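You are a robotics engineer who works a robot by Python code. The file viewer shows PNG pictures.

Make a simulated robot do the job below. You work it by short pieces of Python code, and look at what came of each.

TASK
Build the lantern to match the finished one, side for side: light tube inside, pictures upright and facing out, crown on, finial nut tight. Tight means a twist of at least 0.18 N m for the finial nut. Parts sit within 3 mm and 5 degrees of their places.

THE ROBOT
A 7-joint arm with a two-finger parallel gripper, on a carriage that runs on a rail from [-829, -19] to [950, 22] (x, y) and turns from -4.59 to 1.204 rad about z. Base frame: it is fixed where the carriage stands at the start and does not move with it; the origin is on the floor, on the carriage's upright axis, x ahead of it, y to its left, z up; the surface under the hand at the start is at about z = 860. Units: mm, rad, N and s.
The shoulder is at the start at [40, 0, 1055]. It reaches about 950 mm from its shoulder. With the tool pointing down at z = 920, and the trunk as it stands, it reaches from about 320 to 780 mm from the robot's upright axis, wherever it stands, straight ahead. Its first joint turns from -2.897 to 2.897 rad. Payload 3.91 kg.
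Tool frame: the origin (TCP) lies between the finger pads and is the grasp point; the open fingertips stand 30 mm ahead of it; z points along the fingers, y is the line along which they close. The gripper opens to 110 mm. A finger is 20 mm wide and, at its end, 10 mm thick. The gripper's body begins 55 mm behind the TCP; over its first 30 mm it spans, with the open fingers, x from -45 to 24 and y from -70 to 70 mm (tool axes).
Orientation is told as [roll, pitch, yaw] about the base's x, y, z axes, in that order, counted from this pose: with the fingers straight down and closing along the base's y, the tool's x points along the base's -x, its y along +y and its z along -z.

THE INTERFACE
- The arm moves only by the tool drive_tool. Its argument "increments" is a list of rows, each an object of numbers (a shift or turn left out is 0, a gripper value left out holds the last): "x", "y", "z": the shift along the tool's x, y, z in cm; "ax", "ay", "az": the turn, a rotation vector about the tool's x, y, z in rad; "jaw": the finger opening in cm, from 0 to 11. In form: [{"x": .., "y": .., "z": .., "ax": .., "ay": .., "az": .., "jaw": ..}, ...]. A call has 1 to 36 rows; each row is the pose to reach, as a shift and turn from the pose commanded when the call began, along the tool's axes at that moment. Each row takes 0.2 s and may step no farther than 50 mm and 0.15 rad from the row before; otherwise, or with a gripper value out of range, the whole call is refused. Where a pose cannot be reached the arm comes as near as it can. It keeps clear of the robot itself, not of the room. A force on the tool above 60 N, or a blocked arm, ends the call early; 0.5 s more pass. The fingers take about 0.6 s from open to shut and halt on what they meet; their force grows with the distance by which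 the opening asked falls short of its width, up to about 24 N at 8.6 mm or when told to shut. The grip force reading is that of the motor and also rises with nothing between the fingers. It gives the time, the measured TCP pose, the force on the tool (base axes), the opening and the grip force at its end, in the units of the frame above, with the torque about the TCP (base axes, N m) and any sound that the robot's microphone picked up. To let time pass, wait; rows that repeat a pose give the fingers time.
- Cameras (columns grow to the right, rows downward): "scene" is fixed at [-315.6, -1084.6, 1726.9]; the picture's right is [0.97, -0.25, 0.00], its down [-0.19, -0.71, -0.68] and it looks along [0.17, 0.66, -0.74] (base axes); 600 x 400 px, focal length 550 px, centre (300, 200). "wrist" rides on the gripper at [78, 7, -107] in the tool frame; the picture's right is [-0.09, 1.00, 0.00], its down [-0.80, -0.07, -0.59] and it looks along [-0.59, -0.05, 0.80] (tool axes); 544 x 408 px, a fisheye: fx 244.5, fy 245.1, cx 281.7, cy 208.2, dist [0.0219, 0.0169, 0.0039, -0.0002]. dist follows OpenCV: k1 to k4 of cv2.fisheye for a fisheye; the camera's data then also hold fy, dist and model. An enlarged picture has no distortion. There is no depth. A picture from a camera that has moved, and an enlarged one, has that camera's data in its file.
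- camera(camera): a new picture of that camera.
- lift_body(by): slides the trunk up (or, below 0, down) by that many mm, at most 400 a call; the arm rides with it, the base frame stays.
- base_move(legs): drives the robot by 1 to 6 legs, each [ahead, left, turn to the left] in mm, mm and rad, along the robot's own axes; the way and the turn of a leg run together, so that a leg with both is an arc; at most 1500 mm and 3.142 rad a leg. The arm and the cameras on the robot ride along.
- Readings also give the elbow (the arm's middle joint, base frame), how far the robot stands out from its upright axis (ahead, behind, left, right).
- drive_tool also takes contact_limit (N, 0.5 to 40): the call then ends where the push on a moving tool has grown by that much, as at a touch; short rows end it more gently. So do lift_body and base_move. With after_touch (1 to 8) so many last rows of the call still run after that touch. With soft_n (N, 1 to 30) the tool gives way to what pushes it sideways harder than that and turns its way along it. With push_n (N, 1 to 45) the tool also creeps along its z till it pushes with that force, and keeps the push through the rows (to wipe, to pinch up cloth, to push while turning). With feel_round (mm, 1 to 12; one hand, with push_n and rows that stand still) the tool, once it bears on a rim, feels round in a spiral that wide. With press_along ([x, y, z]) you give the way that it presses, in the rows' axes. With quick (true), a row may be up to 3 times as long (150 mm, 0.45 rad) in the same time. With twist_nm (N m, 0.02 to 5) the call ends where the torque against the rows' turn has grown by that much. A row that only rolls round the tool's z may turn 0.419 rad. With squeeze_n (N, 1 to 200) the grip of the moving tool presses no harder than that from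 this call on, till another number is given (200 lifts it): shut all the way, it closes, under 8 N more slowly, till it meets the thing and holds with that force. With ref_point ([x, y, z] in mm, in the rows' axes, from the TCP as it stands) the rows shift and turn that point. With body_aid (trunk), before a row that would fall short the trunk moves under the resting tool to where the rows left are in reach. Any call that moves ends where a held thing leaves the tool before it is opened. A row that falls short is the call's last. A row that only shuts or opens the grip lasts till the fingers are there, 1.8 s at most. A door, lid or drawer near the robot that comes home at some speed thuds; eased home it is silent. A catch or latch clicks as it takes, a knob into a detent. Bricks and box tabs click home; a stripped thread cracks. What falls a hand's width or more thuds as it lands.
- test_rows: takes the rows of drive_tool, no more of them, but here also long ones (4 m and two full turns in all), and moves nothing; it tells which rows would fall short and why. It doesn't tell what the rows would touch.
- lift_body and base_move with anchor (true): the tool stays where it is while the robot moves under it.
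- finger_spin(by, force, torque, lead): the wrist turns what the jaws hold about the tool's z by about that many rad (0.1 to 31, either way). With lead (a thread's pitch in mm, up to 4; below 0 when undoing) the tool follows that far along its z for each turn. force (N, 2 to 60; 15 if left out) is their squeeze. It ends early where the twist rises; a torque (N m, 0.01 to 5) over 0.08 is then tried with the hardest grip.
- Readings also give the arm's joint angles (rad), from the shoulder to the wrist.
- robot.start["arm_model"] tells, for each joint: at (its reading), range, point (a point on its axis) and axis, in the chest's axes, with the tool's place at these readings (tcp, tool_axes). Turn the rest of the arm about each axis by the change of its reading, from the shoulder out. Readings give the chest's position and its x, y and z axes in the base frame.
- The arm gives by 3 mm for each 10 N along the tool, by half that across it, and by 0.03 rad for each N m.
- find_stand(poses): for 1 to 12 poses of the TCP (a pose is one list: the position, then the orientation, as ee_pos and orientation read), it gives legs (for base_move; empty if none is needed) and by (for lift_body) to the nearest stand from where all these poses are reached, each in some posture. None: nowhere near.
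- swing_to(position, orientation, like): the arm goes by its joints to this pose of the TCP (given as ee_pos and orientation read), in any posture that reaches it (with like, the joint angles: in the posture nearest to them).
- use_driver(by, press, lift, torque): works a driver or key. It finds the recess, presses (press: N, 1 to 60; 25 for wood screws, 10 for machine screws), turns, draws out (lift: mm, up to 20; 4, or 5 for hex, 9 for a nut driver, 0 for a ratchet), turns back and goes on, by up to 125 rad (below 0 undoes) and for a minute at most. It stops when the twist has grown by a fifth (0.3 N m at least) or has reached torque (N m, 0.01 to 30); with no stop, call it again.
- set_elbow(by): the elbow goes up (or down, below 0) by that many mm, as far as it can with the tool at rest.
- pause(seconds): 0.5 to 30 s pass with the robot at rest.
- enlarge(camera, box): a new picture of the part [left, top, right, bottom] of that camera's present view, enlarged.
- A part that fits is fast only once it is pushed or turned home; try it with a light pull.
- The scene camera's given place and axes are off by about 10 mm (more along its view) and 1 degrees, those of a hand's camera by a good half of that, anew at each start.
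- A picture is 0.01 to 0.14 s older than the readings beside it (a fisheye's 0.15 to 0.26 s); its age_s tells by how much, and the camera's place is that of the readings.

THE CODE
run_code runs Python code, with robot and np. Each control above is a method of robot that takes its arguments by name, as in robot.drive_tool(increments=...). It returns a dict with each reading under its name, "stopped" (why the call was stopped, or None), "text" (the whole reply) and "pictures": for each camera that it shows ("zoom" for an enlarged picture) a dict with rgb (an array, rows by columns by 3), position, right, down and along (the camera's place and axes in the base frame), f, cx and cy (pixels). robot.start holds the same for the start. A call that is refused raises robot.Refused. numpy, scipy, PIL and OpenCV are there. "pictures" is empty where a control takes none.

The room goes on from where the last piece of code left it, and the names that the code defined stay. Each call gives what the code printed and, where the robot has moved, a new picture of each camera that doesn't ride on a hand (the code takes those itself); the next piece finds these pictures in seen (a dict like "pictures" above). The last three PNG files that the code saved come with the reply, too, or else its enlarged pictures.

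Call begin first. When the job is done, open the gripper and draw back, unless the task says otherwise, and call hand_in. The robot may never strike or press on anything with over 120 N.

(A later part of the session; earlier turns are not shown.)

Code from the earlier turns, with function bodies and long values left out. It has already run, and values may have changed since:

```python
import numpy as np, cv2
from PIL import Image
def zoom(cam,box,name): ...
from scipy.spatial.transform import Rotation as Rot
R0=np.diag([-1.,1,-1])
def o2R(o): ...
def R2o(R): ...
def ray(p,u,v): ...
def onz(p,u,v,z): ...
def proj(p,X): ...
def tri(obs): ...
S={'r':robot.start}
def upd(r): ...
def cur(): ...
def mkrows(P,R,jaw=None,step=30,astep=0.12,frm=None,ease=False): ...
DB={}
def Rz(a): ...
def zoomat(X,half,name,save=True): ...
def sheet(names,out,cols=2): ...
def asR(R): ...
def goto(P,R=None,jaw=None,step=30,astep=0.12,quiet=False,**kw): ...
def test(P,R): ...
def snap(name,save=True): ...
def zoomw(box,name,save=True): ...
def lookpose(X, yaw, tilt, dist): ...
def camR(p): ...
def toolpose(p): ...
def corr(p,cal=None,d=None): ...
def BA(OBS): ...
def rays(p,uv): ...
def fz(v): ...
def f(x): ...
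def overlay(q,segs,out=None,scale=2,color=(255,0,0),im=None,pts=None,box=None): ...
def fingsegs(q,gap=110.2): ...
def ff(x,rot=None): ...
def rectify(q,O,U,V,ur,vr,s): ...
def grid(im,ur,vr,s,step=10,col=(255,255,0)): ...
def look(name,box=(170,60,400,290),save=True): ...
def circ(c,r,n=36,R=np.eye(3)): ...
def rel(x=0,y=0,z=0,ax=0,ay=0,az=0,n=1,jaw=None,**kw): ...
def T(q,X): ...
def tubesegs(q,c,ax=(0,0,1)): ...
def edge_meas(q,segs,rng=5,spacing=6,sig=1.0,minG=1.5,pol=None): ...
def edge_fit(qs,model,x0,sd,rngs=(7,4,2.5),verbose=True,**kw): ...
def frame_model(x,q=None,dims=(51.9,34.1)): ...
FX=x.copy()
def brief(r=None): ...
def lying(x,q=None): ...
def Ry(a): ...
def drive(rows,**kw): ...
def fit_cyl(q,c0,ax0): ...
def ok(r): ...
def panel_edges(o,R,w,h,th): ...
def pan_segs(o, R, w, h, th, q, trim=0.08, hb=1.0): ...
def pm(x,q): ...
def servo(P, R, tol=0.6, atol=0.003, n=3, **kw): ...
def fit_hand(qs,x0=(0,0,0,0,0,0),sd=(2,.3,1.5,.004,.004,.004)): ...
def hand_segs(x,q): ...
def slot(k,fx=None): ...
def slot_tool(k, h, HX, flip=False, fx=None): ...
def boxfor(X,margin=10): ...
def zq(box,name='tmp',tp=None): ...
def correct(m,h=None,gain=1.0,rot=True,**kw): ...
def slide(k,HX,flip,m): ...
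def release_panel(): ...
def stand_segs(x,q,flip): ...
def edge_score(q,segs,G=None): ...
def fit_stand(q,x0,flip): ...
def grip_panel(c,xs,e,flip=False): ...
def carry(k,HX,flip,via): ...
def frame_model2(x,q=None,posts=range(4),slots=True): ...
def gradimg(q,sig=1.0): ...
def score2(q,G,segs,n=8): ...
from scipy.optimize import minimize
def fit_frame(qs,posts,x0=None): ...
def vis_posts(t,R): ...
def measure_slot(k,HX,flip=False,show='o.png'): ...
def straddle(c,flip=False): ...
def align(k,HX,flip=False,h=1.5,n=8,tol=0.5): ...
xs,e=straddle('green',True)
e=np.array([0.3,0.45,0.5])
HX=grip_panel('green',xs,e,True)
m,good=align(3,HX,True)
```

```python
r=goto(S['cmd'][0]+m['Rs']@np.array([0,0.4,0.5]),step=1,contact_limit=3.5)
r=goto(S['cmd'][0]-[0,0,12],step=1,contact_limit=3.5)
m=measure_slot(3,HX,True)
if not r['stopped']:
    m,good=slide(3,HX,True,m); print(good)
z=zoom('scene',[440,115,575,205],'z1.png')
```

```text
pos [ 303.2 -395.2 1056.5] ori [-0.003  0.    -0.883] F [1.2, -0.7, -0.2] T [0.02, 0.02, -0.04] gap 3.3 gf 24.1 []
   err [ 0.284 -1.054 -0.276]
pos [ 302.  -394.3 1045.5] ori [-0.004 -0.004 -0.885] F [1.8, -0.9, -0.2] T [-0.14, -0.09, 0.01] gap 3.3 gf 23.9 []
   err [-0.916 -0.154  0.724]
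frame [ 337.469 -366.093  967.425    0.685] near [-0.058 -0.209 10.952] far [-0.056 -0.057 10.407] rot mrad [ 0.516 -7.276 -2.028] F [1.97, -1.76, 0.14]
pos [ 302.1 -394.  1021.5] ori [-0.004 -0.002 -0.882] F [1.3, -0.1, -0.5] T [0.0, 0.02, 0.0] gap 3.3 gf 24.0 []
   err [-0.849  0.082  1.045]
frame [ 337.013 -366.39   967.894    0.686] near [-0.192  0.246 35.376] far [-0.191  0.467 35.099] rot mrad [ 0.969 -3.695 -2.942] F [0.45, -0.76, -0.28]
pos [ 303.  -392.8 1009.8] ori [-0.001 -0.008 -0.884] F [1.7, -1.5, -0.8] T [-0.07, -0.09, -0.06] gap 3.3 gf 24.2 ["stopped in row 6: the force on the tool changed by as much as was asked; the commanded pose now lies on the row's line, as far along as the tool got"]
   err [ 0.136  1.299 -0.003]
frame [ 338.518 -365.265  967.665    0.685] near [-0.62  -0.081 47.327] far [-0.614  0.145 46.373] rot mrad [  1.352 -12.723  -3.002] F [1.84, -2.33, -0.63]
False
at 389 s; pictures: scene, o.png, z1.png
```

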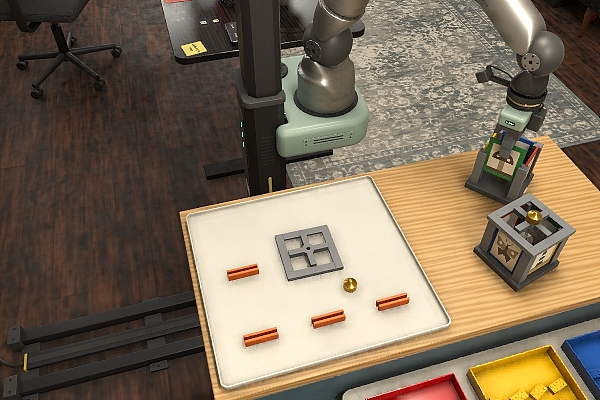

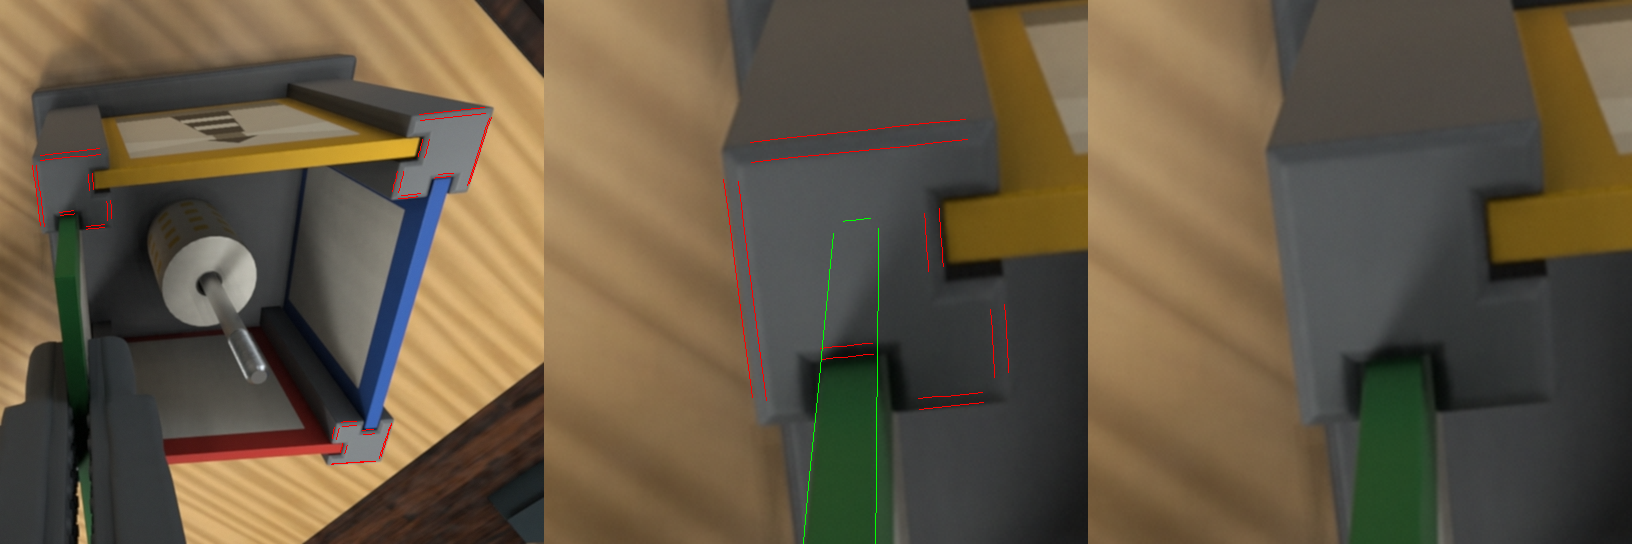

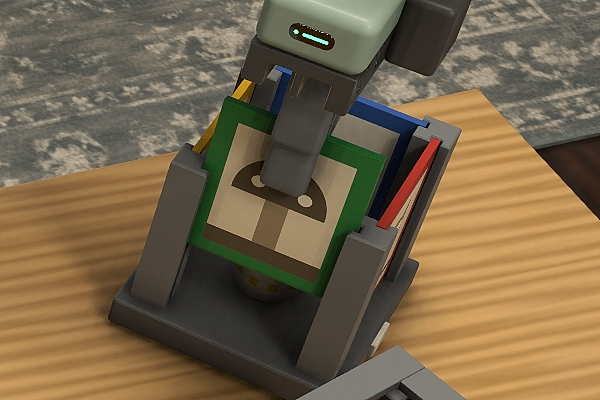

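```python
def meanF(): return np.array(upd(robot.pause(seconds=0.6))['mean force'])
def ease_down(ztarget,step=3,stage=12,lim=4):
    for i in range(12):
        F=meanF(); z=cur()[0][2]
        if z<=ztarget+1: return True
        d=np.clip(F[:2]*0.25,-1,1) if np.hypot(*F[:2])>0.8 else np.zeros(2)
        print('F',F,'z',z)
        if d.any(): goto(S['cmd'][0]+[*d,0],quiet=True)
        r=goto(S['cmd'][0]-[0,0,min(stage,z-ztarget)],step=step,contact_limit=lim,quiet=True)
    return False
rel(ay=0.004,x=-0.5)
print(ease_down(974))
m=measure_slot(3,HX,True)
F=meanF(); goto(S['cmd'][0]+[*np.clip(F[:2]*0.25,-1,1),0],quiet=True)
r=goto(S['cmd'][0]-[0,0,12],step=1,contact_limit=4)
m=measure_slot(3,HX,True)
```

```text
pos [ 303.3 -392.9 1009.7] ori [-0.002 -0.001 -0.883] F [0.9, -2.6, 0.2] T [-0.11, -0.02, 0.06] gap 3.3 gf 23.7 []
F [ 0.63 -2.49 -1.05] z 1009.7
F [ 0.43 -0.1  -0.42] z 998.3
F [ 0.4   0.21 -0.41] z 984.9
F [ 0.1   0.06 -0.21] z 975.4
True
frame [ 337.921 -365.943  967.046    0.686] near [-0.757 -0.464 82.836] far [-0.757 -0.342 82.784] rot mrad [ 0.135 -0.687 -1.636] F [-0.03, 0.02, -0.57]
pos [ 302.6 -394.   967.5] ori [-0.003  0.002 -0.886] F [0.0, 0.3, 0.2] T [-0.03, -0.01, -0.01] gap 3.3 gf 24.3 ["stopped in row 10: the force on the tool changed by as much as was asked; the commanded pose now lies on the row's line, as far along as the tool got"]
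   err [-0.679  1.13   0.   ]
frame [ 338.726 -365.648  967.948    0.69 ] near [ 0.121 -0.431 89.134] far [ 0.121 -0.522 88.934] rot mrad [ 0.212 -2.673  1.213] F [0.01, -0.47, -0.48]
at 401 s; pictures: scene, o.png
```

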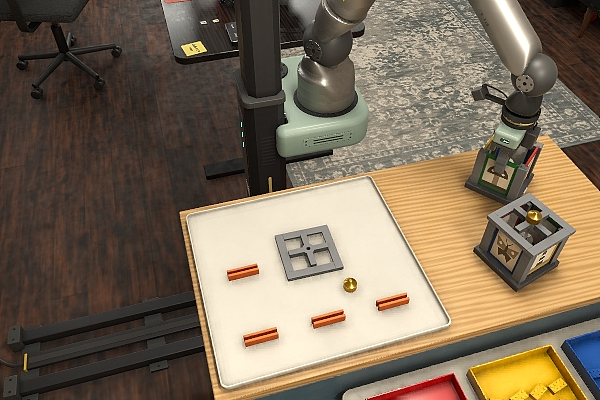

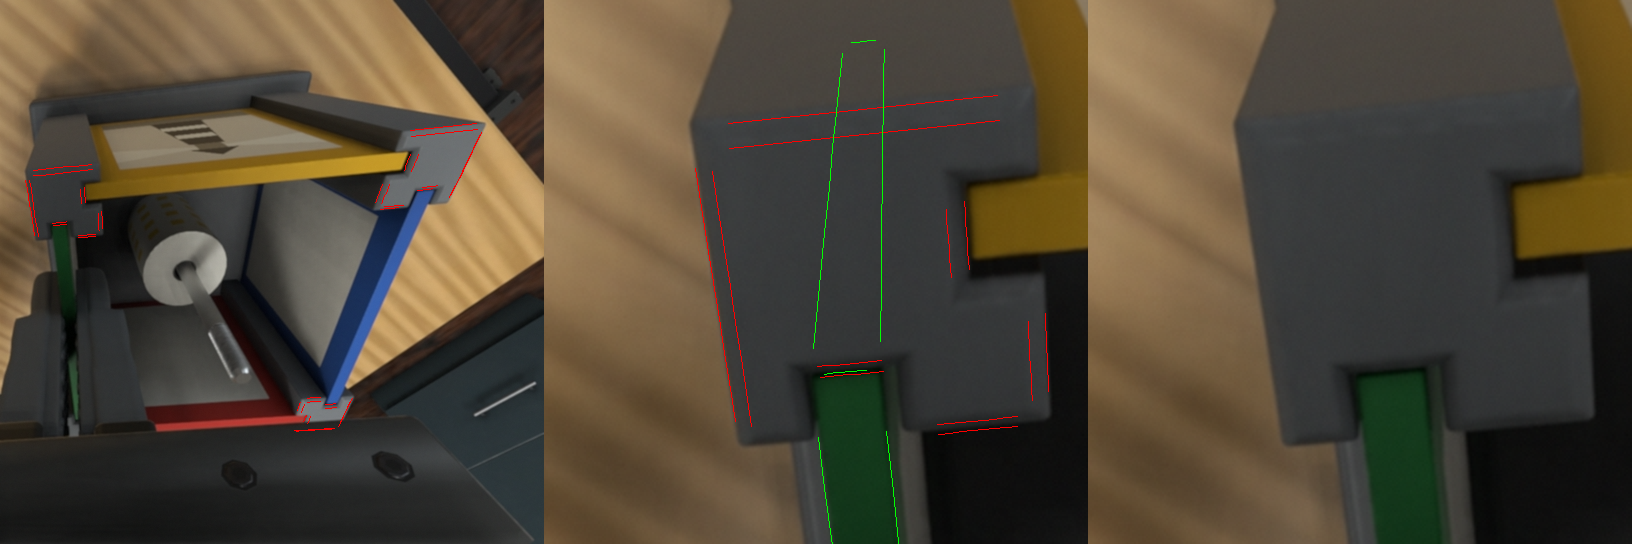

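```python
rel(jaw=16,n=2)
ok(goto([*S['cmd'][0][:2],1015],step=8,contact_limit=4))
ok(goto([FX[0],FX[1],1065],step=15,jaw=70))
q=look('all0',(190,60,380,250),False)
x=fit_frame([q],[0,1,2,3]); print(x)
MC=np.array([263,-568,975.])
qs=[]
for i,(yaw,off) in enumerate([(-0.884,[-60,0,1075]),(-2.0,[-60,0,1075]),(0.2,[-60,0,1075])]):
    P=np.array([MC[0],MC[1],0])+Rz(yaw)@np.array(off,float)
    ok(goto(P,[0,0,yaw],step=25))
    upd(robot.pause(seconds=0.5))
    qs.append(zq(boxfor([MC+Rz(a)@[75,0,0] for a in np.arange(0,6.3,.5)],3),f'mm{i}'))
sheet(['all0','mm0','mm1','mm2'],'o.png')
```

```text
pos [ 303.  -393.5  967.5] ori [-0.001 -0.001 -0.883] F [-0.1, -0.1, -0.8] T [0.03, 0.03, -0.02] gap 16.4 gf 0.0 []
pos [ 303.2 -393.5 1013.9] ori [-0.001 -0.001 -0.883] F [0.4, -0.8, 0.1] T [0.03, -0.02, 0.02] gap 16.4 gf 0.1 []
   err [-0.079  1.63  -1.1  ]
pos [ 338.8 -366.3 1064.8] ori [-0.002 -0.002 -0.883] F [0.0, 0.2, 0.0] T [-0.03, 0.01, -0.05] gap 69.6 gf 0.1 []
   err [ 0.87  0.38 -0.2 ]
all0 tool [ 338.108 -366.597 1064.444] [-0.002 -0.001 -0.882] vs cmd [ 0.178  0.083 -0.556] F [0.09, -0.28, 0.58]
[ 338.037 -366.37   967.098    0.686]
pos [ 224.1 -521.4 1077.5] ori [-0.001 -0.001 -0.883] F [0.2, 0.3, 0.2] T [-0.03, 0.01, -0.01] gap 69.6 gf 0.0 []
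   err [-0.856  0.203  2.5  ]
pos [ 287.4 -513.1 1075.2] ori [-0.006  0.002 -1.997] F [0.0, -0.3, -0.3] T [0.01, -0.01, 0.01] gap 69.6 gf 0.1 []
   err [-0.569  0.342  0.2  ]
pos [ 202.7 -578.6 1076.3] ori [-0.002  0.     0.198] F [0.7, -1.3, -0.6] T [-0.03, -0.01, -0.01] gap 69.6 gf 0.2 []
   err [-1.496  1.32   1.3  ]
at 416 s; pictures: scene, o.png
```

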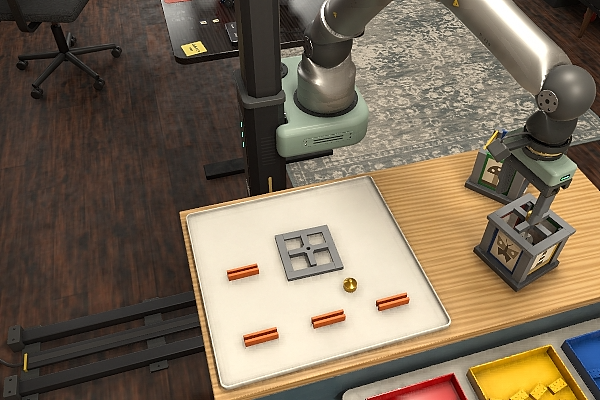

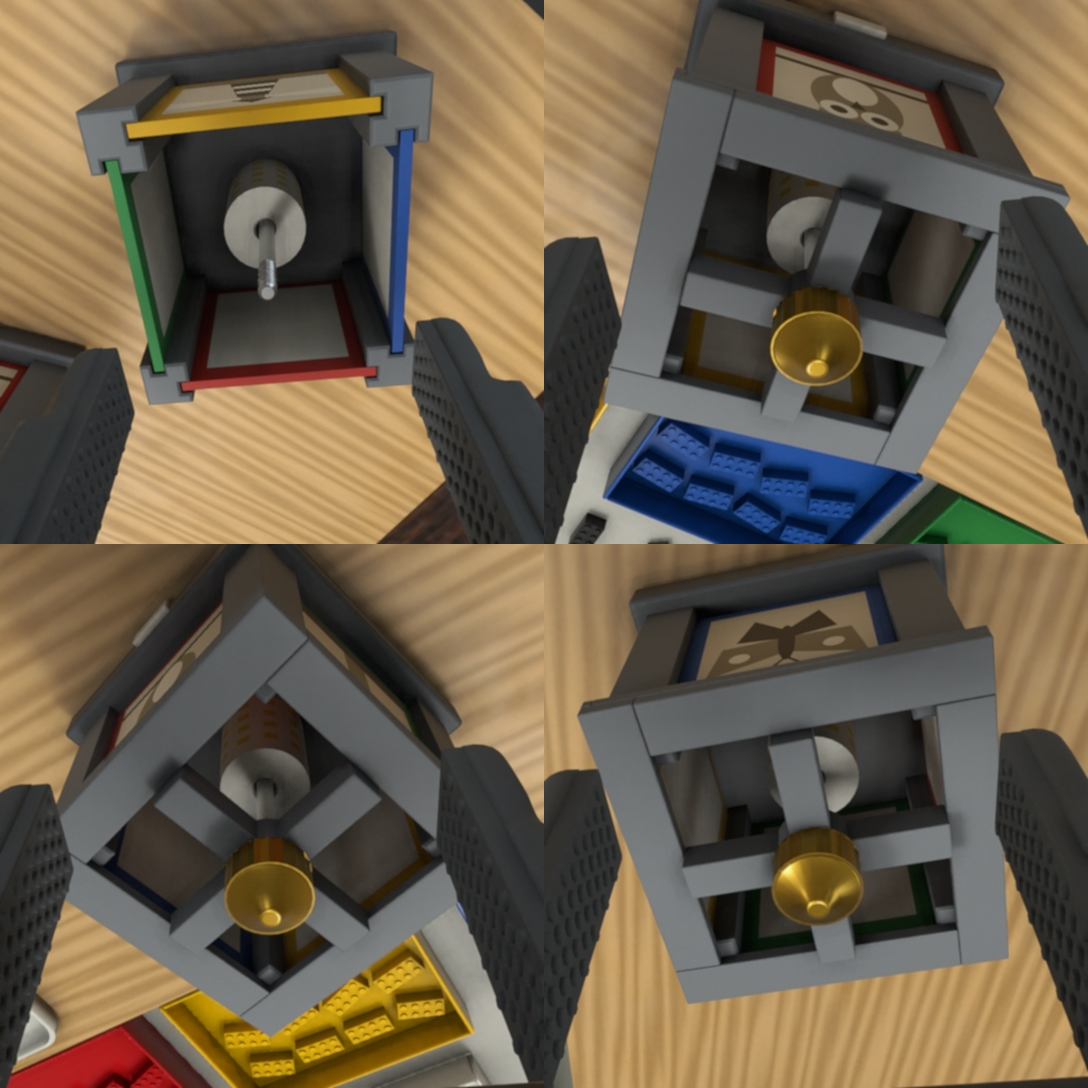

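```python
print('nut tip',tri([(qs[0],273,368),(qs[1],271,373),(qs[2],273,365)]))
print('crown corner',tri([(qs[0],130,82),(qs[2],449,94)]))
print('crown corner2',tri([(qs[1],271,1035-544),(qs[2],36,714-544)]))
print('arm corner',tri([(qs[0],291,194),(qs[1],153,260),(qs[2],951-544,858-544)]))
CC=np.array([-130.5,-448.7,872.7])
ok(goto([50,-470,1075],[0,0,0],step=30,jaw=60))
ok(goto([CC[0]+25,CC[1],1000],step=30))
ok(goto([CC[0]+25,CC[1],960],step=15))
upd(robot.pause(seconds=.5))
qc=zq(boxfor([CC+Rz(a)@[78,0,0] for a in np.arange(0.785,6.3,1.5708)],5),'c0')
ims=[]
for z in (872.7,880):
    I=[rectify(corr(DB[f'tz{i}']),[CC[0],CC[1],z],[1,0,0],[0,1,0],(-62,62),(-62,62),6).astype(float) for i in range(6)]
    ims.append(grid(np.clip(np.median(I,0)*1.3,0,255).astype(np.uint8),(-62,62),(-62,62),6))
sheet(ims,'o.png'); Image.fromarray(qc['rgb']).resize((1088,1088),Image.BICUBIC).save('o2.png')
```

```text
nut tip (array([ 262.61 , -567.959, 1001.756]), [0.45, 0.59, 0.29])
crown corner (array([ 192.847, -530.163,  974.126]), [0.25, 0.25])
crown corner2 (array([ 225.315, -637.077,  972.509]), [0.86, 0.86])
arm corner (array([ 246.742, -529.425,  985.991]), [5.68, 1.38, 5.08])
pos [  49.5 -467.8 1075.3] ori [-0.002  0.003 -0.002] F [0.5, -0.2, 1.2] T [-0.02, -0.02, 0.01] gap 59.6 gf 0.1 []
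   err [-0.5  2.2  0.3]
pos [-106.4 -448.9 1001. ] ori [ 0.     0.001 -0.002] F [0.1, 0.0, -0.3] T [0.0, -0.03, 0.01] gap 59.6 gf 0.1 []
   err [-0.9 -0.2  1. ]
pos [-104.7 -448.5  960.7] ori [ 0.     0.003 -0.002] F [0.2, -0.5, 0.5] T [0.02, 0.02, -0.03] gap 59.6 gf 0.0 []
   err [0.8 0.2 0.7]
at 421 s; pictures: scene, o.png, o2.png
```

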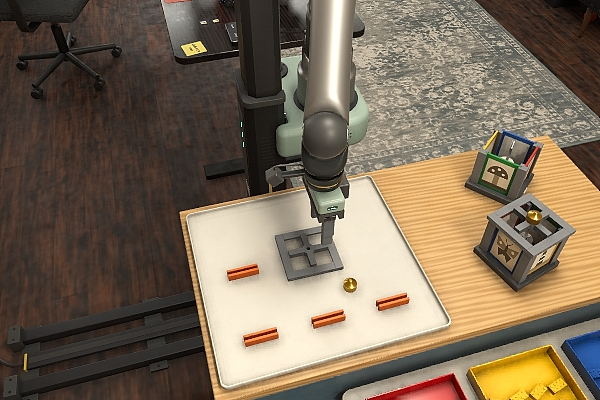

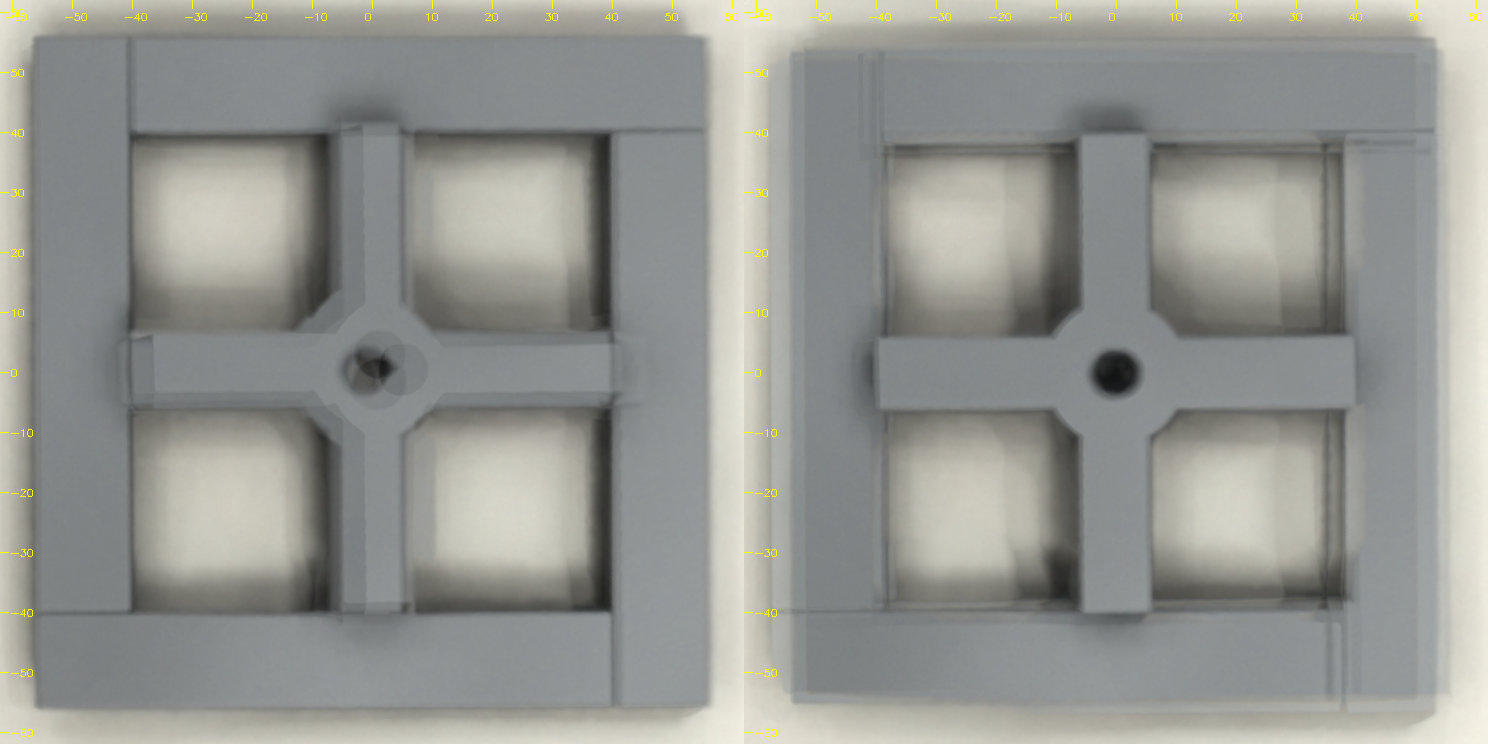

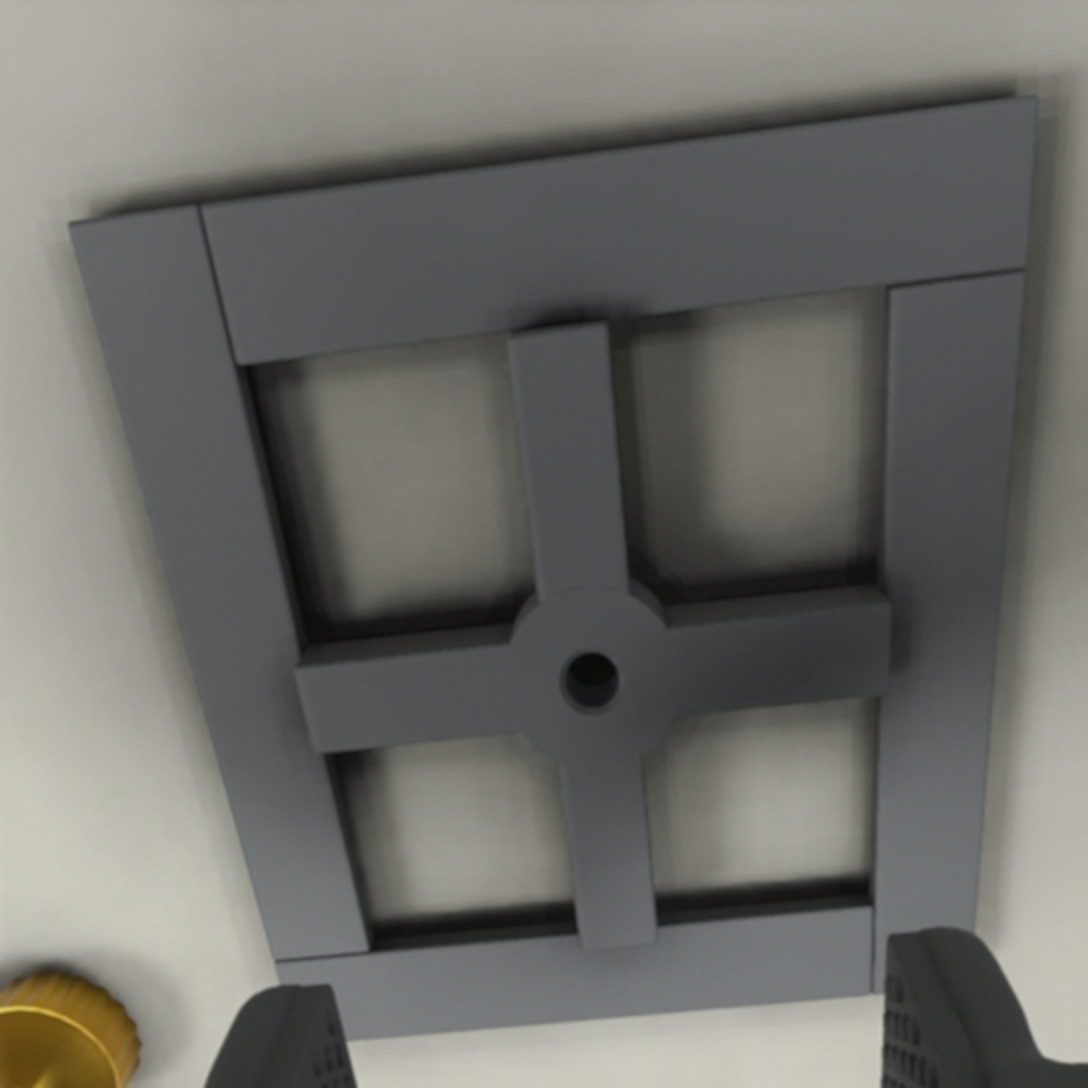

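```python
def crown_segs(o,R,dims=(56,40,7.3,6),part=None):
    a,b,h,w=dims; L=[]
    for k in range(4):
        Rk=R@Rz(k*np.pi/2); P=lambda u,v,z: o+Rk@np.array([u,v,z])
        for s in(-1,1):
            L+=[(P(a,s*3,0),P(a,s*27,0)),(P(a,s*28,0),P(a,s*53,0)),(P(b,s*14,0),P(b,s*36,0)),(P(14,s*w,h),P(38,s*w,h))]
    if part: L=[s for s in L if part(R.T@((s[0]+s[1])/2-o))]
    return L
qs=[corr(DB[f'tz{i}']) for i in range(6)]+[qc]
for i,k in enumerate(qs): k['i']=i
x=edge_fit(qs,lambda x,q:crown_segs(x[:3]+x[8+3*q['i']:11+3*q['i']],Rz(x[3]),x[4:8]),[*CC,0.002,56,40,7.3,6]+[0]*21,[2,2,2,.02,1,1,1,.5]+[.6]*21,rngs=(3,2),spacing=10,verbose=False)
print(x[:8],x[-3:]); CD=x[4:8].copy(); CX=x[:4].copy()
t,R=qc['tool']; Rg=o2R([0,0,CX[3]])
tgt=CX[:3]+x[-3:]+Rz(CX[3])@[26,0,0]; tgt[2]=915
ok(goto(S['cmd'][0]+tgt-t,Rg@R.T@S['cmd'][1],jaw=28,step=10))
def fit_crown_table(q,x0):
    part=lambda c: c[0]<8
    G=gradimg(q); x0=np.array(x0)
    _,dx,dy=max((score2(q,G,crown_segs(x0[:3]+[dx,dy,0],Rz(x0[3]),CD,part)),dx,dy) for dx in np.arange(-2.5,2.6,.5) for dy in np.arange(-2.5,2.6,.5))
    return edge_fit(q,lambda x,q:crown_segs(x[:3],Rz(x[3]),CD,part),x0+[dx,dy,0,0],[1,1,1,.004],rngs=(3,2),spacing=6)
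q=look('c1',(130,10,440,320),False)
x=fit_crown_table(q,CX); t,R=q['tool']; print('centre in tool',R.T@(x[:3]-t),R2o(R))
overlay(q,crown_segs(x[:3],Rz(x[3]),CD),'o.png')
```

```text
[-130.479 -448.909  873.641    0.004   55.942   40.099    6.516    5.896] [ 0.152  0.072 -0.045]
pos [-105.7 -448.8  916.3] ori [-0.002  0.003  0.007] F [0.4, 0.9, -0.5] T [-0.02, -0.01, -0.04] gap 27.5 gf 0.1 []
   err [-0.771  0.041  2.508]
c1 tool [-105.57  -448.956  916.863] [-0.001  0.003  0.007] vs cmd [-0.641 -0.115  3.071] F [0.18, 0.15, 0.18]
  fit [-129.451 -448.66   872.443    0.003] n 139 rms 0.56
centre in tool [23.738  0.515 44.495] [-0.001  0.003  0.007]
at 423 s; pictures: scene, o.png
```

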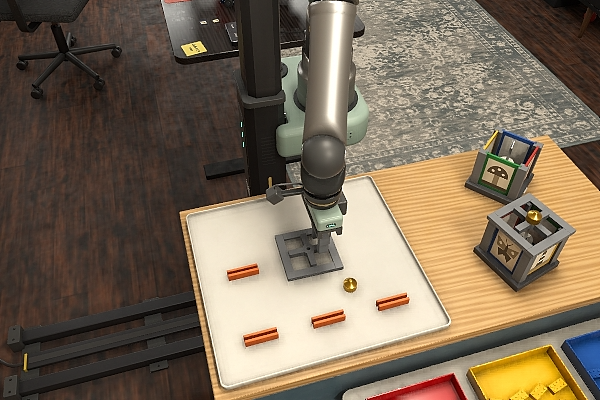

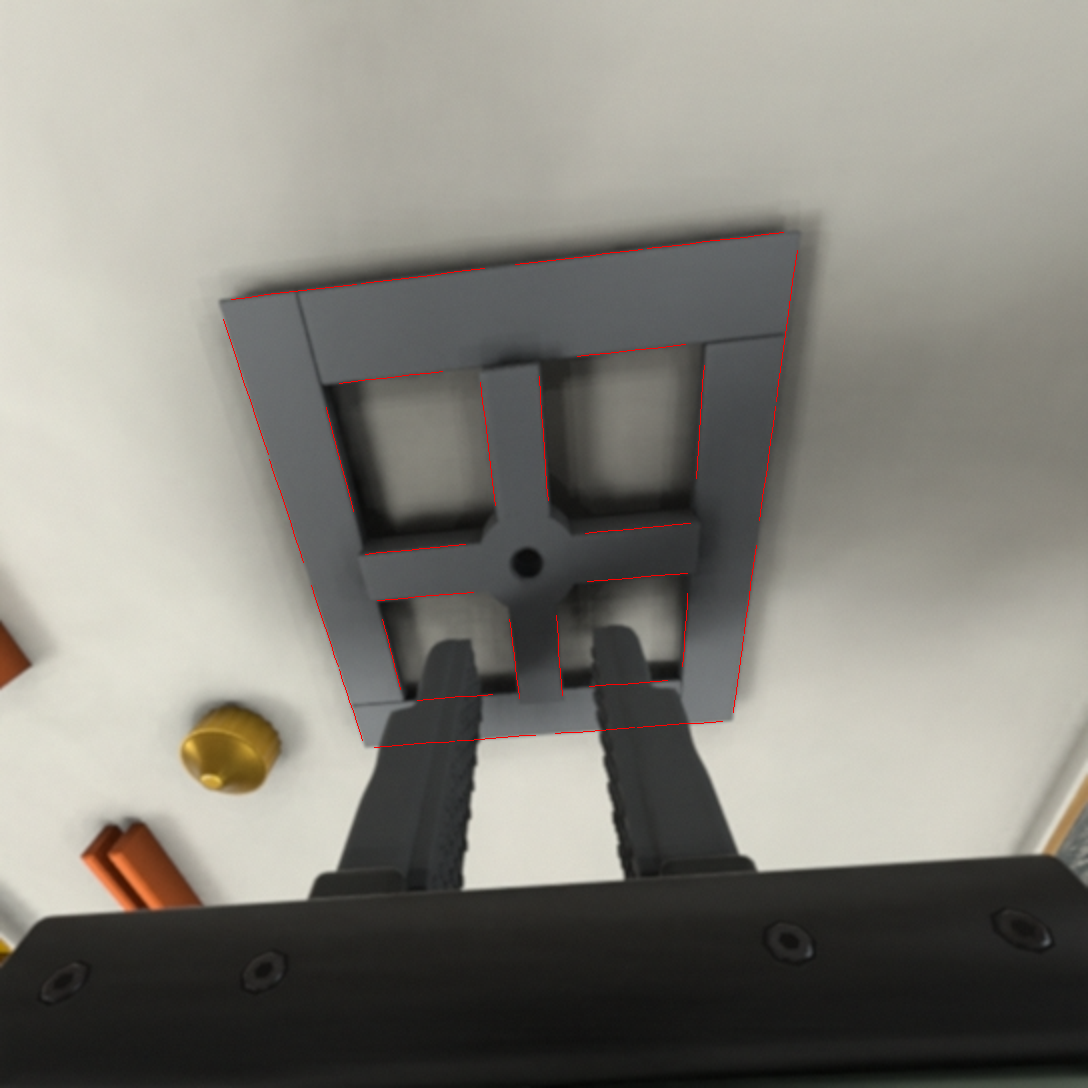

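```python
ok(rel(x=-1.2,y=0.5,z=19,n=7,contact_limit=3))
q=look('c2',(120,5,450,335),False)
x=fit_crown_table(q,CX); t,R=q['tool']; e=R.T@(x[:3]-t); print('centre in tool',e,R2o(R))
if abs(e[1])>0.7 or abs(e[2]-25)>1.2: ok(rel(y=e[1],z=e[2]-25,n=2,contact_limit=3))
rel(jaw=17); rel(jaw=0,n=2)
q1=look('c3',(120,5,450,335),False)
ok(rel(z=-15,n=4))
q=look('c4',(120,5,450,335),False)
def crown_hand(x,q,part=lambda c:c[0]<8):
    t,R=q['tool']; return crown_segs(t+R@x[:3],R@Rot.from_rotvec(x[3:6]).as_matrix()@R0,CD,part)
for k in(q1,q):
    HC=edge_fit(k,crown_hand,[e[0],0,25,0,0,0],[2,.5,2,.01,.02,.01],rngs=(6,3,2),spacing=5)
overlay(q,crown_hand(HC,q,None),'o.png')
```

```text
pos [-105.2 -449.1  898.2] ori [-0.002  0.003  0.007] F [-0.2, -0.5, -0.1] T [-0.02, 0.0, -0.01] gap 27.5 gf 0.1 []
c2 tool [-105.228 -449.335  898.156] [-0.001  0.003  0.007] vs cmd [-1.556 -0.997  3.361] F [0.07, 0.24, -0.21]
  fit [-131.297 -450.365  873.789    0.004] n 150 rms 0.59
centre in tool [25.995 -0.808 24.456] [-0.001  0.003  0.007]
pos [-104.8 -449.5  896.1] ori [-0.002  0.003  0.007] F [0.1, -0.3, -0.1] T [-0.01, 0.02, -0.02] gap 27.5 gf 0.1 []
pos [-104.6 -448.1  897.4] ori [-0.002  0.003  0.007] F [0.6, -0.8, 0.2] T [-0.03, -0.04, 0.03] gap 16.4 gf 0.1 []
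pos [-104.6 -448.1  897.3] ori [-0.002  0.003  0.007] F [-0.3, -0.1, -0.2] T [0.01, 0.05, 0.0] gap 11.2 gf 24.0 []
c3 tool [-104.372 -448.396  897.914] [-0.002  0.003  0.007] vs cmd [-0.703  0.751  2.574] F [0.14, -0.44, 0.07]
pos [-103.8 -449.2  912.3] ori [-0.002  0.003  0.007] F [-1.0, -0.6, 0.3] T [-0.01, 0.01, 0.0] gap 11.2 gf 24.0 []
c4 tool [-103.599 -449.243  911.595] [-0.002  0.004  0.007] vs cmd [ 0.118 -0.099  1.255] F [0.03, -0.2, -0.37]
  fit [25.73   0.013 24.639  0.001 -0.017  0.004] n 185 rms 0.53
  fit [25.799 -0.173 24.636 -0.009 -0.007  0.004] n 180 rms 0.62
at 429 s; pictures: scene, o.png
```

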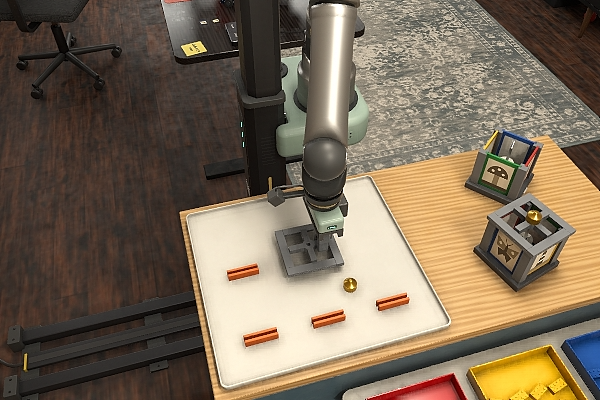

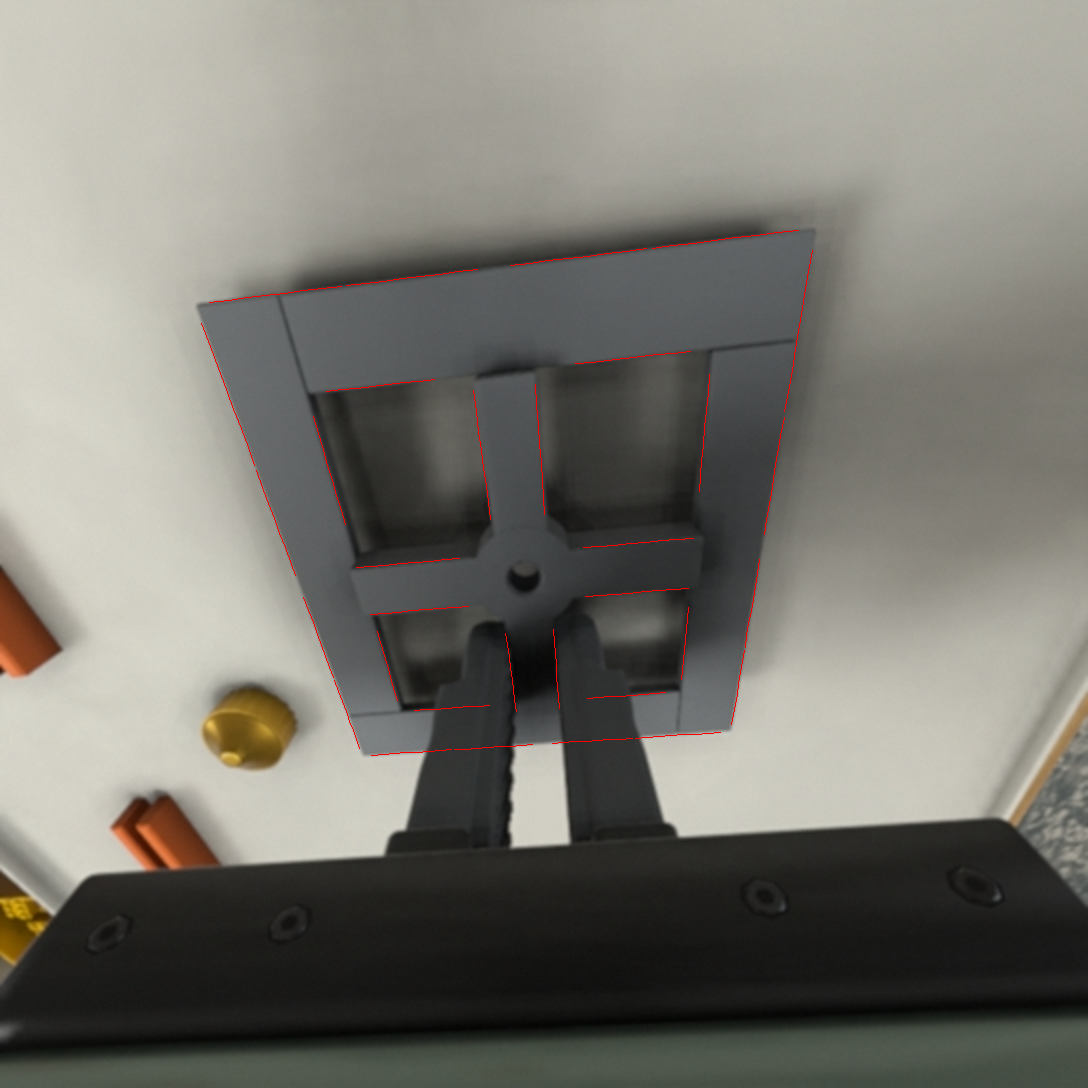

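```python
drive([dict(x=x,y=y) for x,y in[(1.0,0),(0,0),(-1.0,0),(0,0),(0,1.0),(0,0),(0,-1.0),(0,0)]]); brief()
partc=lambda c: c[0]<8 or abs(c[1])>28
q=look('c5',(120,5,450,335),False)
HC=edge_fit(q,lambda x,q:crown_hand(x,q,partc),[25.8,0,24.6,0,0,0],[2,.5,2,.01,.02,.01],rngs=(5,3,2),spacing=5)
ok(goto([-100,-449,935],step=12))
ok(goto([120,-400,935],[0,0,-0.885],step=14,astep=0.06))
ok(goto([120,-400,1045],step=14))
Rc=o2R([0,0,FX[3]-np.pi/2])@Rot.from_rotvec([0,0,HC[5]]).as_matrix().T
def crown_tool(ztop): return np.array([FX[0],FX[1],ztop])-Rc@HC[:3]
P=crown_tool(1020); ok(goto(P,Rc,step=14))
ok(goto(crown_tool(1002),Rc,step=5,contact_limit=3))
q=look('c6',(130,20,440,330),False)
HC2=edge_fit(q,lambda x,q:crown_hand(x,q,partc),HC,[1,.5,1,.01,.01,.005],rngs=(3,2),spacing=5)
im=overlay(q,frame_model2(FX)); overlay(q,crown_hand(HC2,q,partc),'o.png',im=im,color=(0,255,0))
z=zoom('scene',[440,100,575,190],'z1.png')
```

```text
pos [-105.8 -449.9  913.4] ori [-0.002  0.003  0.007] F [0.4, -0.3, 0.0] T [0.0, -0.04, -0.05] gap 11.2 gf 24.3 []
c5 tool [-106.852 -449.48   913.178] [-0.002  0.003  0.007] vs cmd [-3.135 -0.336  2.838] F [0.06, 0.49, -0.48]
  fit [25.818 -0.091 24.78  -0.003 -0.003  0.004] n 239 rms 0.59
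pos [-101.3 -449.3  937.1] ori [-0.002  0.003  0.007] F [1.0, 0.0, -0.6] T [-0.01, -0.01, -0.07] gap 11.2 gf 24.2 []
   err [-1.3 -0.3  2.1]
pos [ 119.8 -400.3  937.5] ori [-0.006  0.005 -0.892] F [-0.4, -0.3, -0.6] T [0.01, -0.03, 0.0] gap 11.2 gf 23.7 []
   err [-0.2 -0.3  2.5]
pos [ 118.4 -399.6 1045.2] ori [-0.007  0.006 -0.885] F [-0.2, -0.3, -0.8] T [-0.01, -0.01, 0.01] gap 11.2 gf 24.0 []
   err [-1.6  0.4  0.2]
pos [ 353.5 -385.5 1045.7] ori [-0.004  0.001 -0.881] F [-0.6, 0.6, -0.5] T [-0.03, 0.0, -0.02] gap 11.2 gf 24.0 []
   err [-0.933  1.035  0.92 ]
pos [ 353.6 -387.  1027. ] ori [-0.005  0.002 -0.879] F [-0.2, 0.4, -0.8] T [0.0, -0.03, 0.0] gap 11.2 gf 24.4 []
   err [-0.833 -0.465  0.22 ]
c6 tool [ 353.931 -387.457 1027.227] [-0.005  0.002 -0.882] vs cmd [-0.502 -0.922  0.448] F [-0.21, 0.29, -0.28]
  fit [25.848 -0.099 24.705  0.001 -0.004  0.001] n 296 rms 0.47
at 444 s; pictures: scene, o.png, z1.png
```

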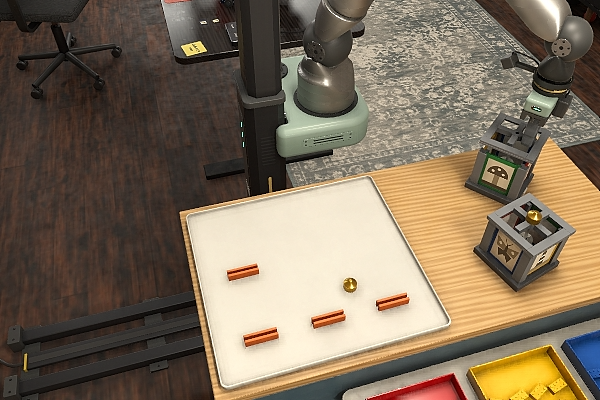

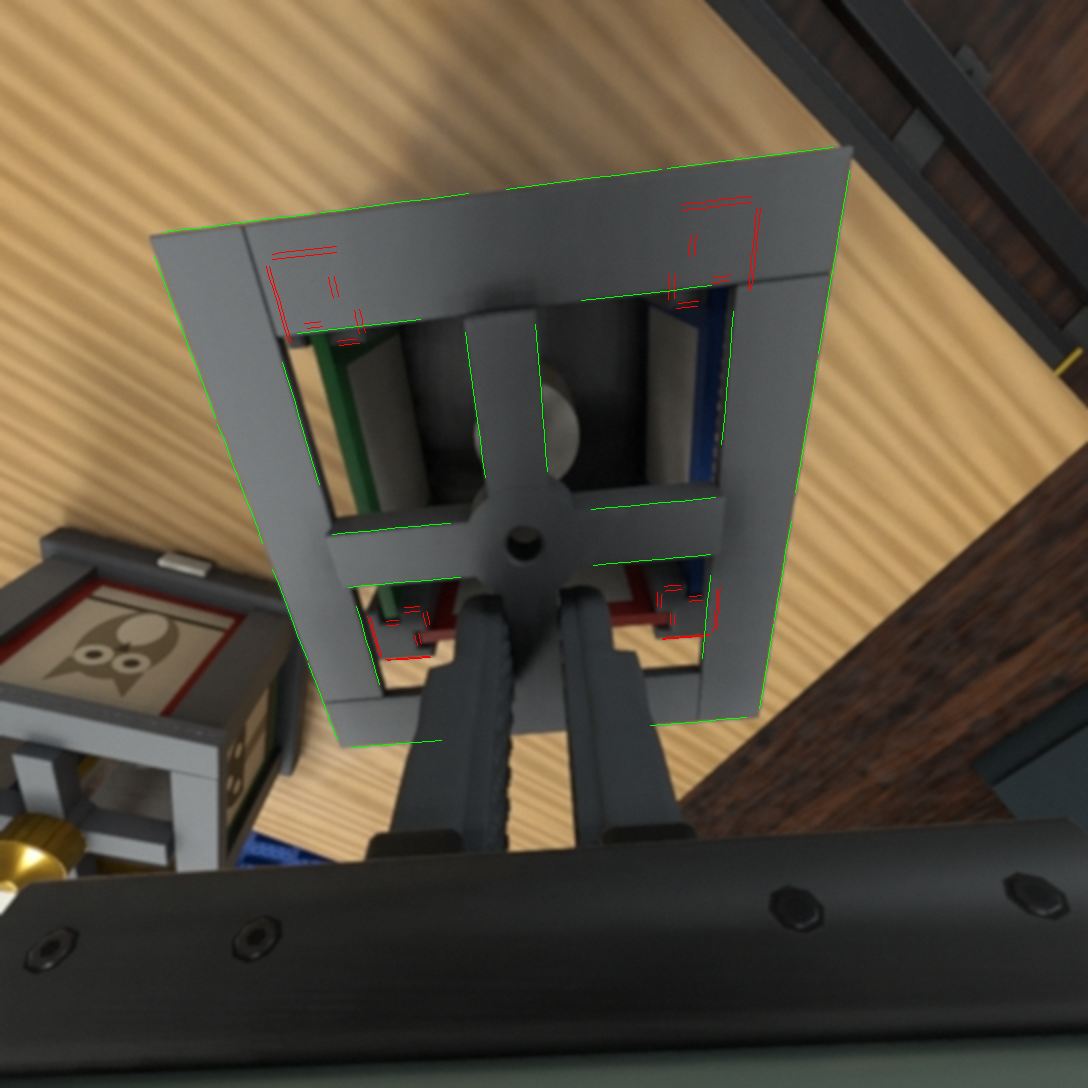

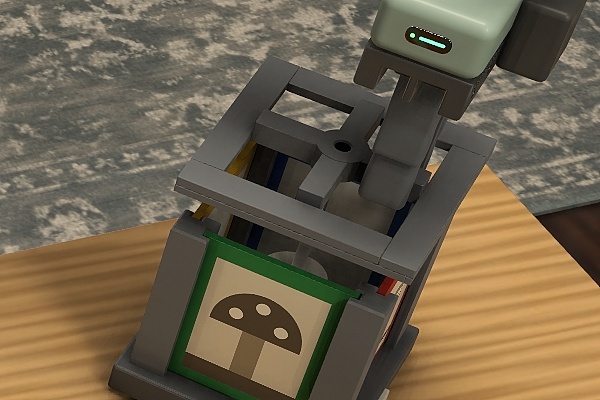

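```python
HC=(HC+HC2)/2
def visible_thru_crown(q,X,mg=1.0):
    t,R=q['tool']; c=R.T@(q['position']-t)-HC[:3]; p=R.T@(X-t)-HC[:3]
    for z in(-6.5,0,5):
        s=(z-c[2])/(p[2]-c[2]); 
        if s>1: continue
        u,v=np.abs((c+s*(p-c))[:2])
        if z>=0 and 40-mg<max(u,v)<56+mg: return False
        if max(u,v)<41 and (min(u,v)<6+mg or np.hypot(u,v)<12+mg): return False
    for z in np.arange(-60,6,5.):
        s=(z-c[2])/(p[2]-c[2]); w=c+s*(p-c)
        if abs(w[0]+HC[0])<11 and abs(w[1])<(17 if z>-15 else 23): return False
    return True
def measure_crown(show='o.png'):
    r=upd(robot.pause(seconds=0.5))
    qw=zq(boxfor([FX[:3]+Rz(FX[3]+k*np.pi/2)@[50,50,0] for k in range(4)],4))
    base=[]
    for a,b in frame_model2([0,0,0,FX[3]]):
        n=max(1,int(np.linalg.norm(b-a)/3.5))
        for i in range(n):
            s0,s1=a+(b-a)*i/n,a+(b-a)*(i+1)/n
            if visible_thru_crown(qw,FX[:3]+s0) and visible_thru_crown(qw,FX[:3]+s1): base.append((s0,s1))
    G=gradimg(qw,0.8); x0=FX[:4].copy()
    def sg(x): Rr=Rz(x[3]-x0[3]); return [(x[:3]+Rr@a,x[:3]+Rr@b) for a,b in base]
    sc=lambda x: score2(qw,G,sg(x),4)
    cand=sorted([(sc(x0+[dx,dy,0,0]),dx,dy) for dx in np.arange(-2.1,2.2,.3) for dy in np.arange(-2.1,2.2,.3)])[::-1]
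    sd=np.array([1,1,1,.004]); s0=np.array([*cand[0][1:],0,0.])
    rr=minimize(lambda y:-sc(x0+y*sd)+0.5*y[2]**2+2*y[3]**2,s0,method='Nelder-Mead',options=dict(xatol=.02,fatol=.005,initial_simplex=np.vstack([s0,s0+0.3*np.eye(4)])))
    x=x0+rr.x*sd; t,R=qw['tool']
    Rk=R@Rot.from_rotvec(HC[3:6]).as_matrix(); err=t+R@HC[:3]-x[:3]
    rv=Rot.from_matrix(Rk@o2R([0,0,x[3]-np.pi/2]).T).as_rotvec()
    print('frame',x,'n',len(base),'crown-frame',err,'by reading',(t+R@HC[:3]-FX[:3])[:2],'rot mrad',rv*1000,'F',r['mean force'])
    if show:
        qq=dict(qw); qq['rgb']=np.clip(qw['rgb'].astype(float)*1.6,0,255).astype(np.uint8); overlay(qq,sg(x),show)
    return dict(err=err,rv=rv,x=x)
def correct_crown(m,h,gain=0.7):
    d=-m['err']*gain; d[2]=h-m['err'][2]
    dR=Rot.from_rotvec(-m['rv']*(gain if np.abs(m['rv']).max()>0.005 else 0)).as_matrix()
    p0,Rc=S['cmd']; piv=p0+Rc@HC[:3]
    return goto(piv+dR@(p0-piv)+d,dR@Rc,step=2,quiet=True,contact_limit=3)
m=measure_crown()
for i in range(5):
    correct_crown(m,30); m=measure_crown()
    if np.abs(m['err'][:2]).max()<0.5 and np.abs(m['rv']).max()<0.007: break
```

```text
frame [ 337.575 -366.873  967.551    0.686] n 26 crown-frame [-0.264 -0.747 35.082] by reading [-0.618 -0.94 ] rot mrad [-3.578  1.712  1.015] F [-0.1, 0.12, -0.97]
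frame [ 337.945 -365.806  967.6      0.686] n 24 crown-frame [-0.228 -0.138 29.293] by reading [-0.213  0.736] rot mrad [-3.88   0.363  1.121] F [-0.45, -0.11, -0.49]
at 445 s; pictures: scene, o.png
```

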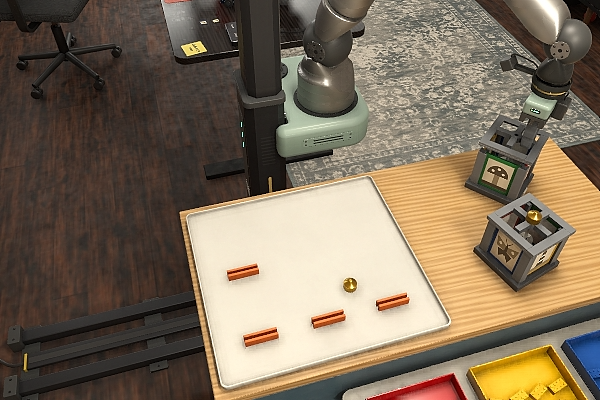

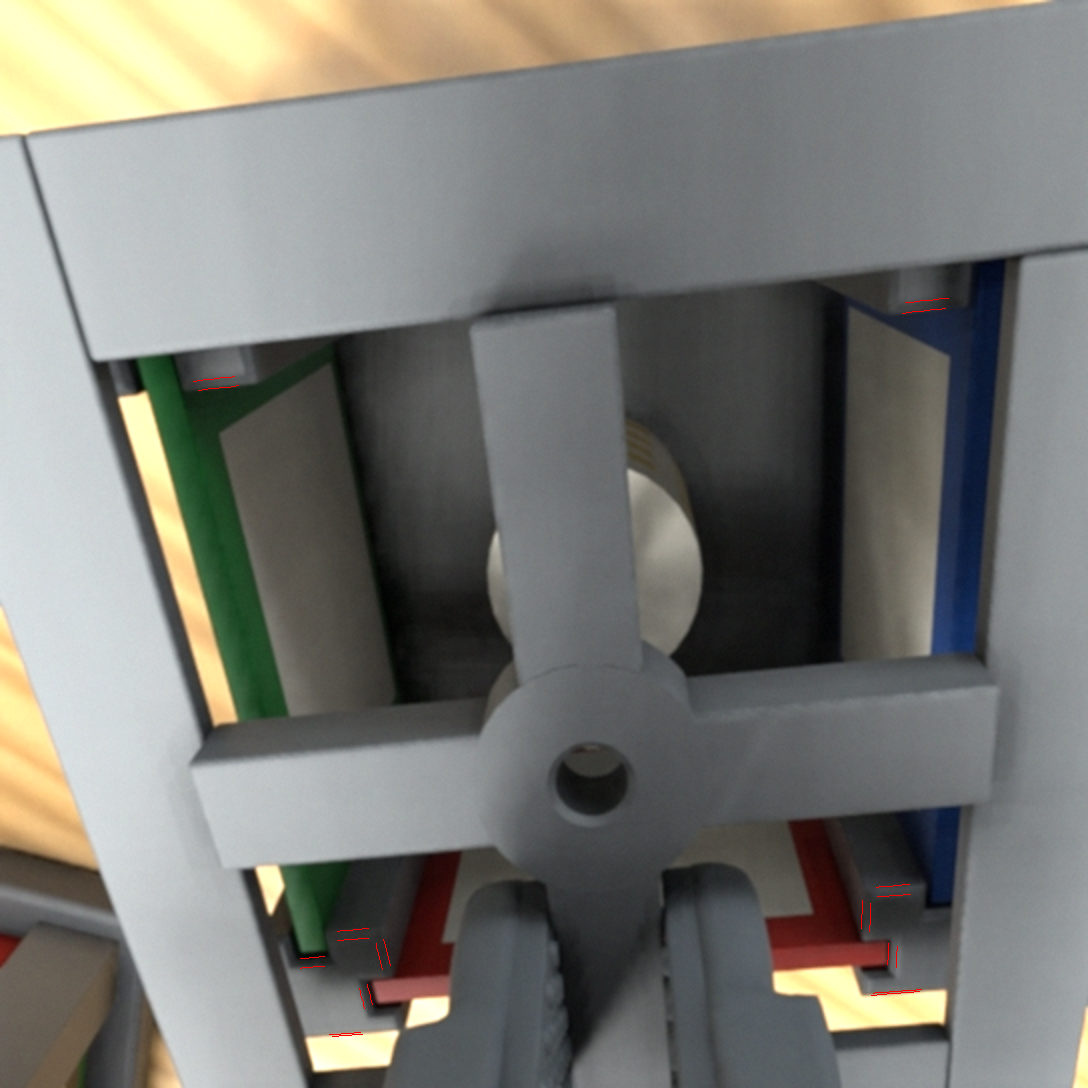

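```python
r=goto(S['cmd'][0]-[0,0,16.5],step=1,contact_limit=3)
m=measure_crown()
```

```text
pos [ 353.3 -386.2 1004. ] ori [-0.004  0.    -0.882] F [-0.4, 1.0, -0.8] T [-0.03, -0.03, 0.02] gap 11.2 gf 23.8 []
   err [-1.318 -0.187 -1.197]
frame [ 339.117 -365.291  967.422    0.686] n 7 crown-frame [-1.866 -1.491 12.269] by reading [-0.678 -0.103] rot mrad [-3.736  0.557  0.482] F [0.05, -0.23, -0.65]
at 450 s; pictures: scene, o.png
```

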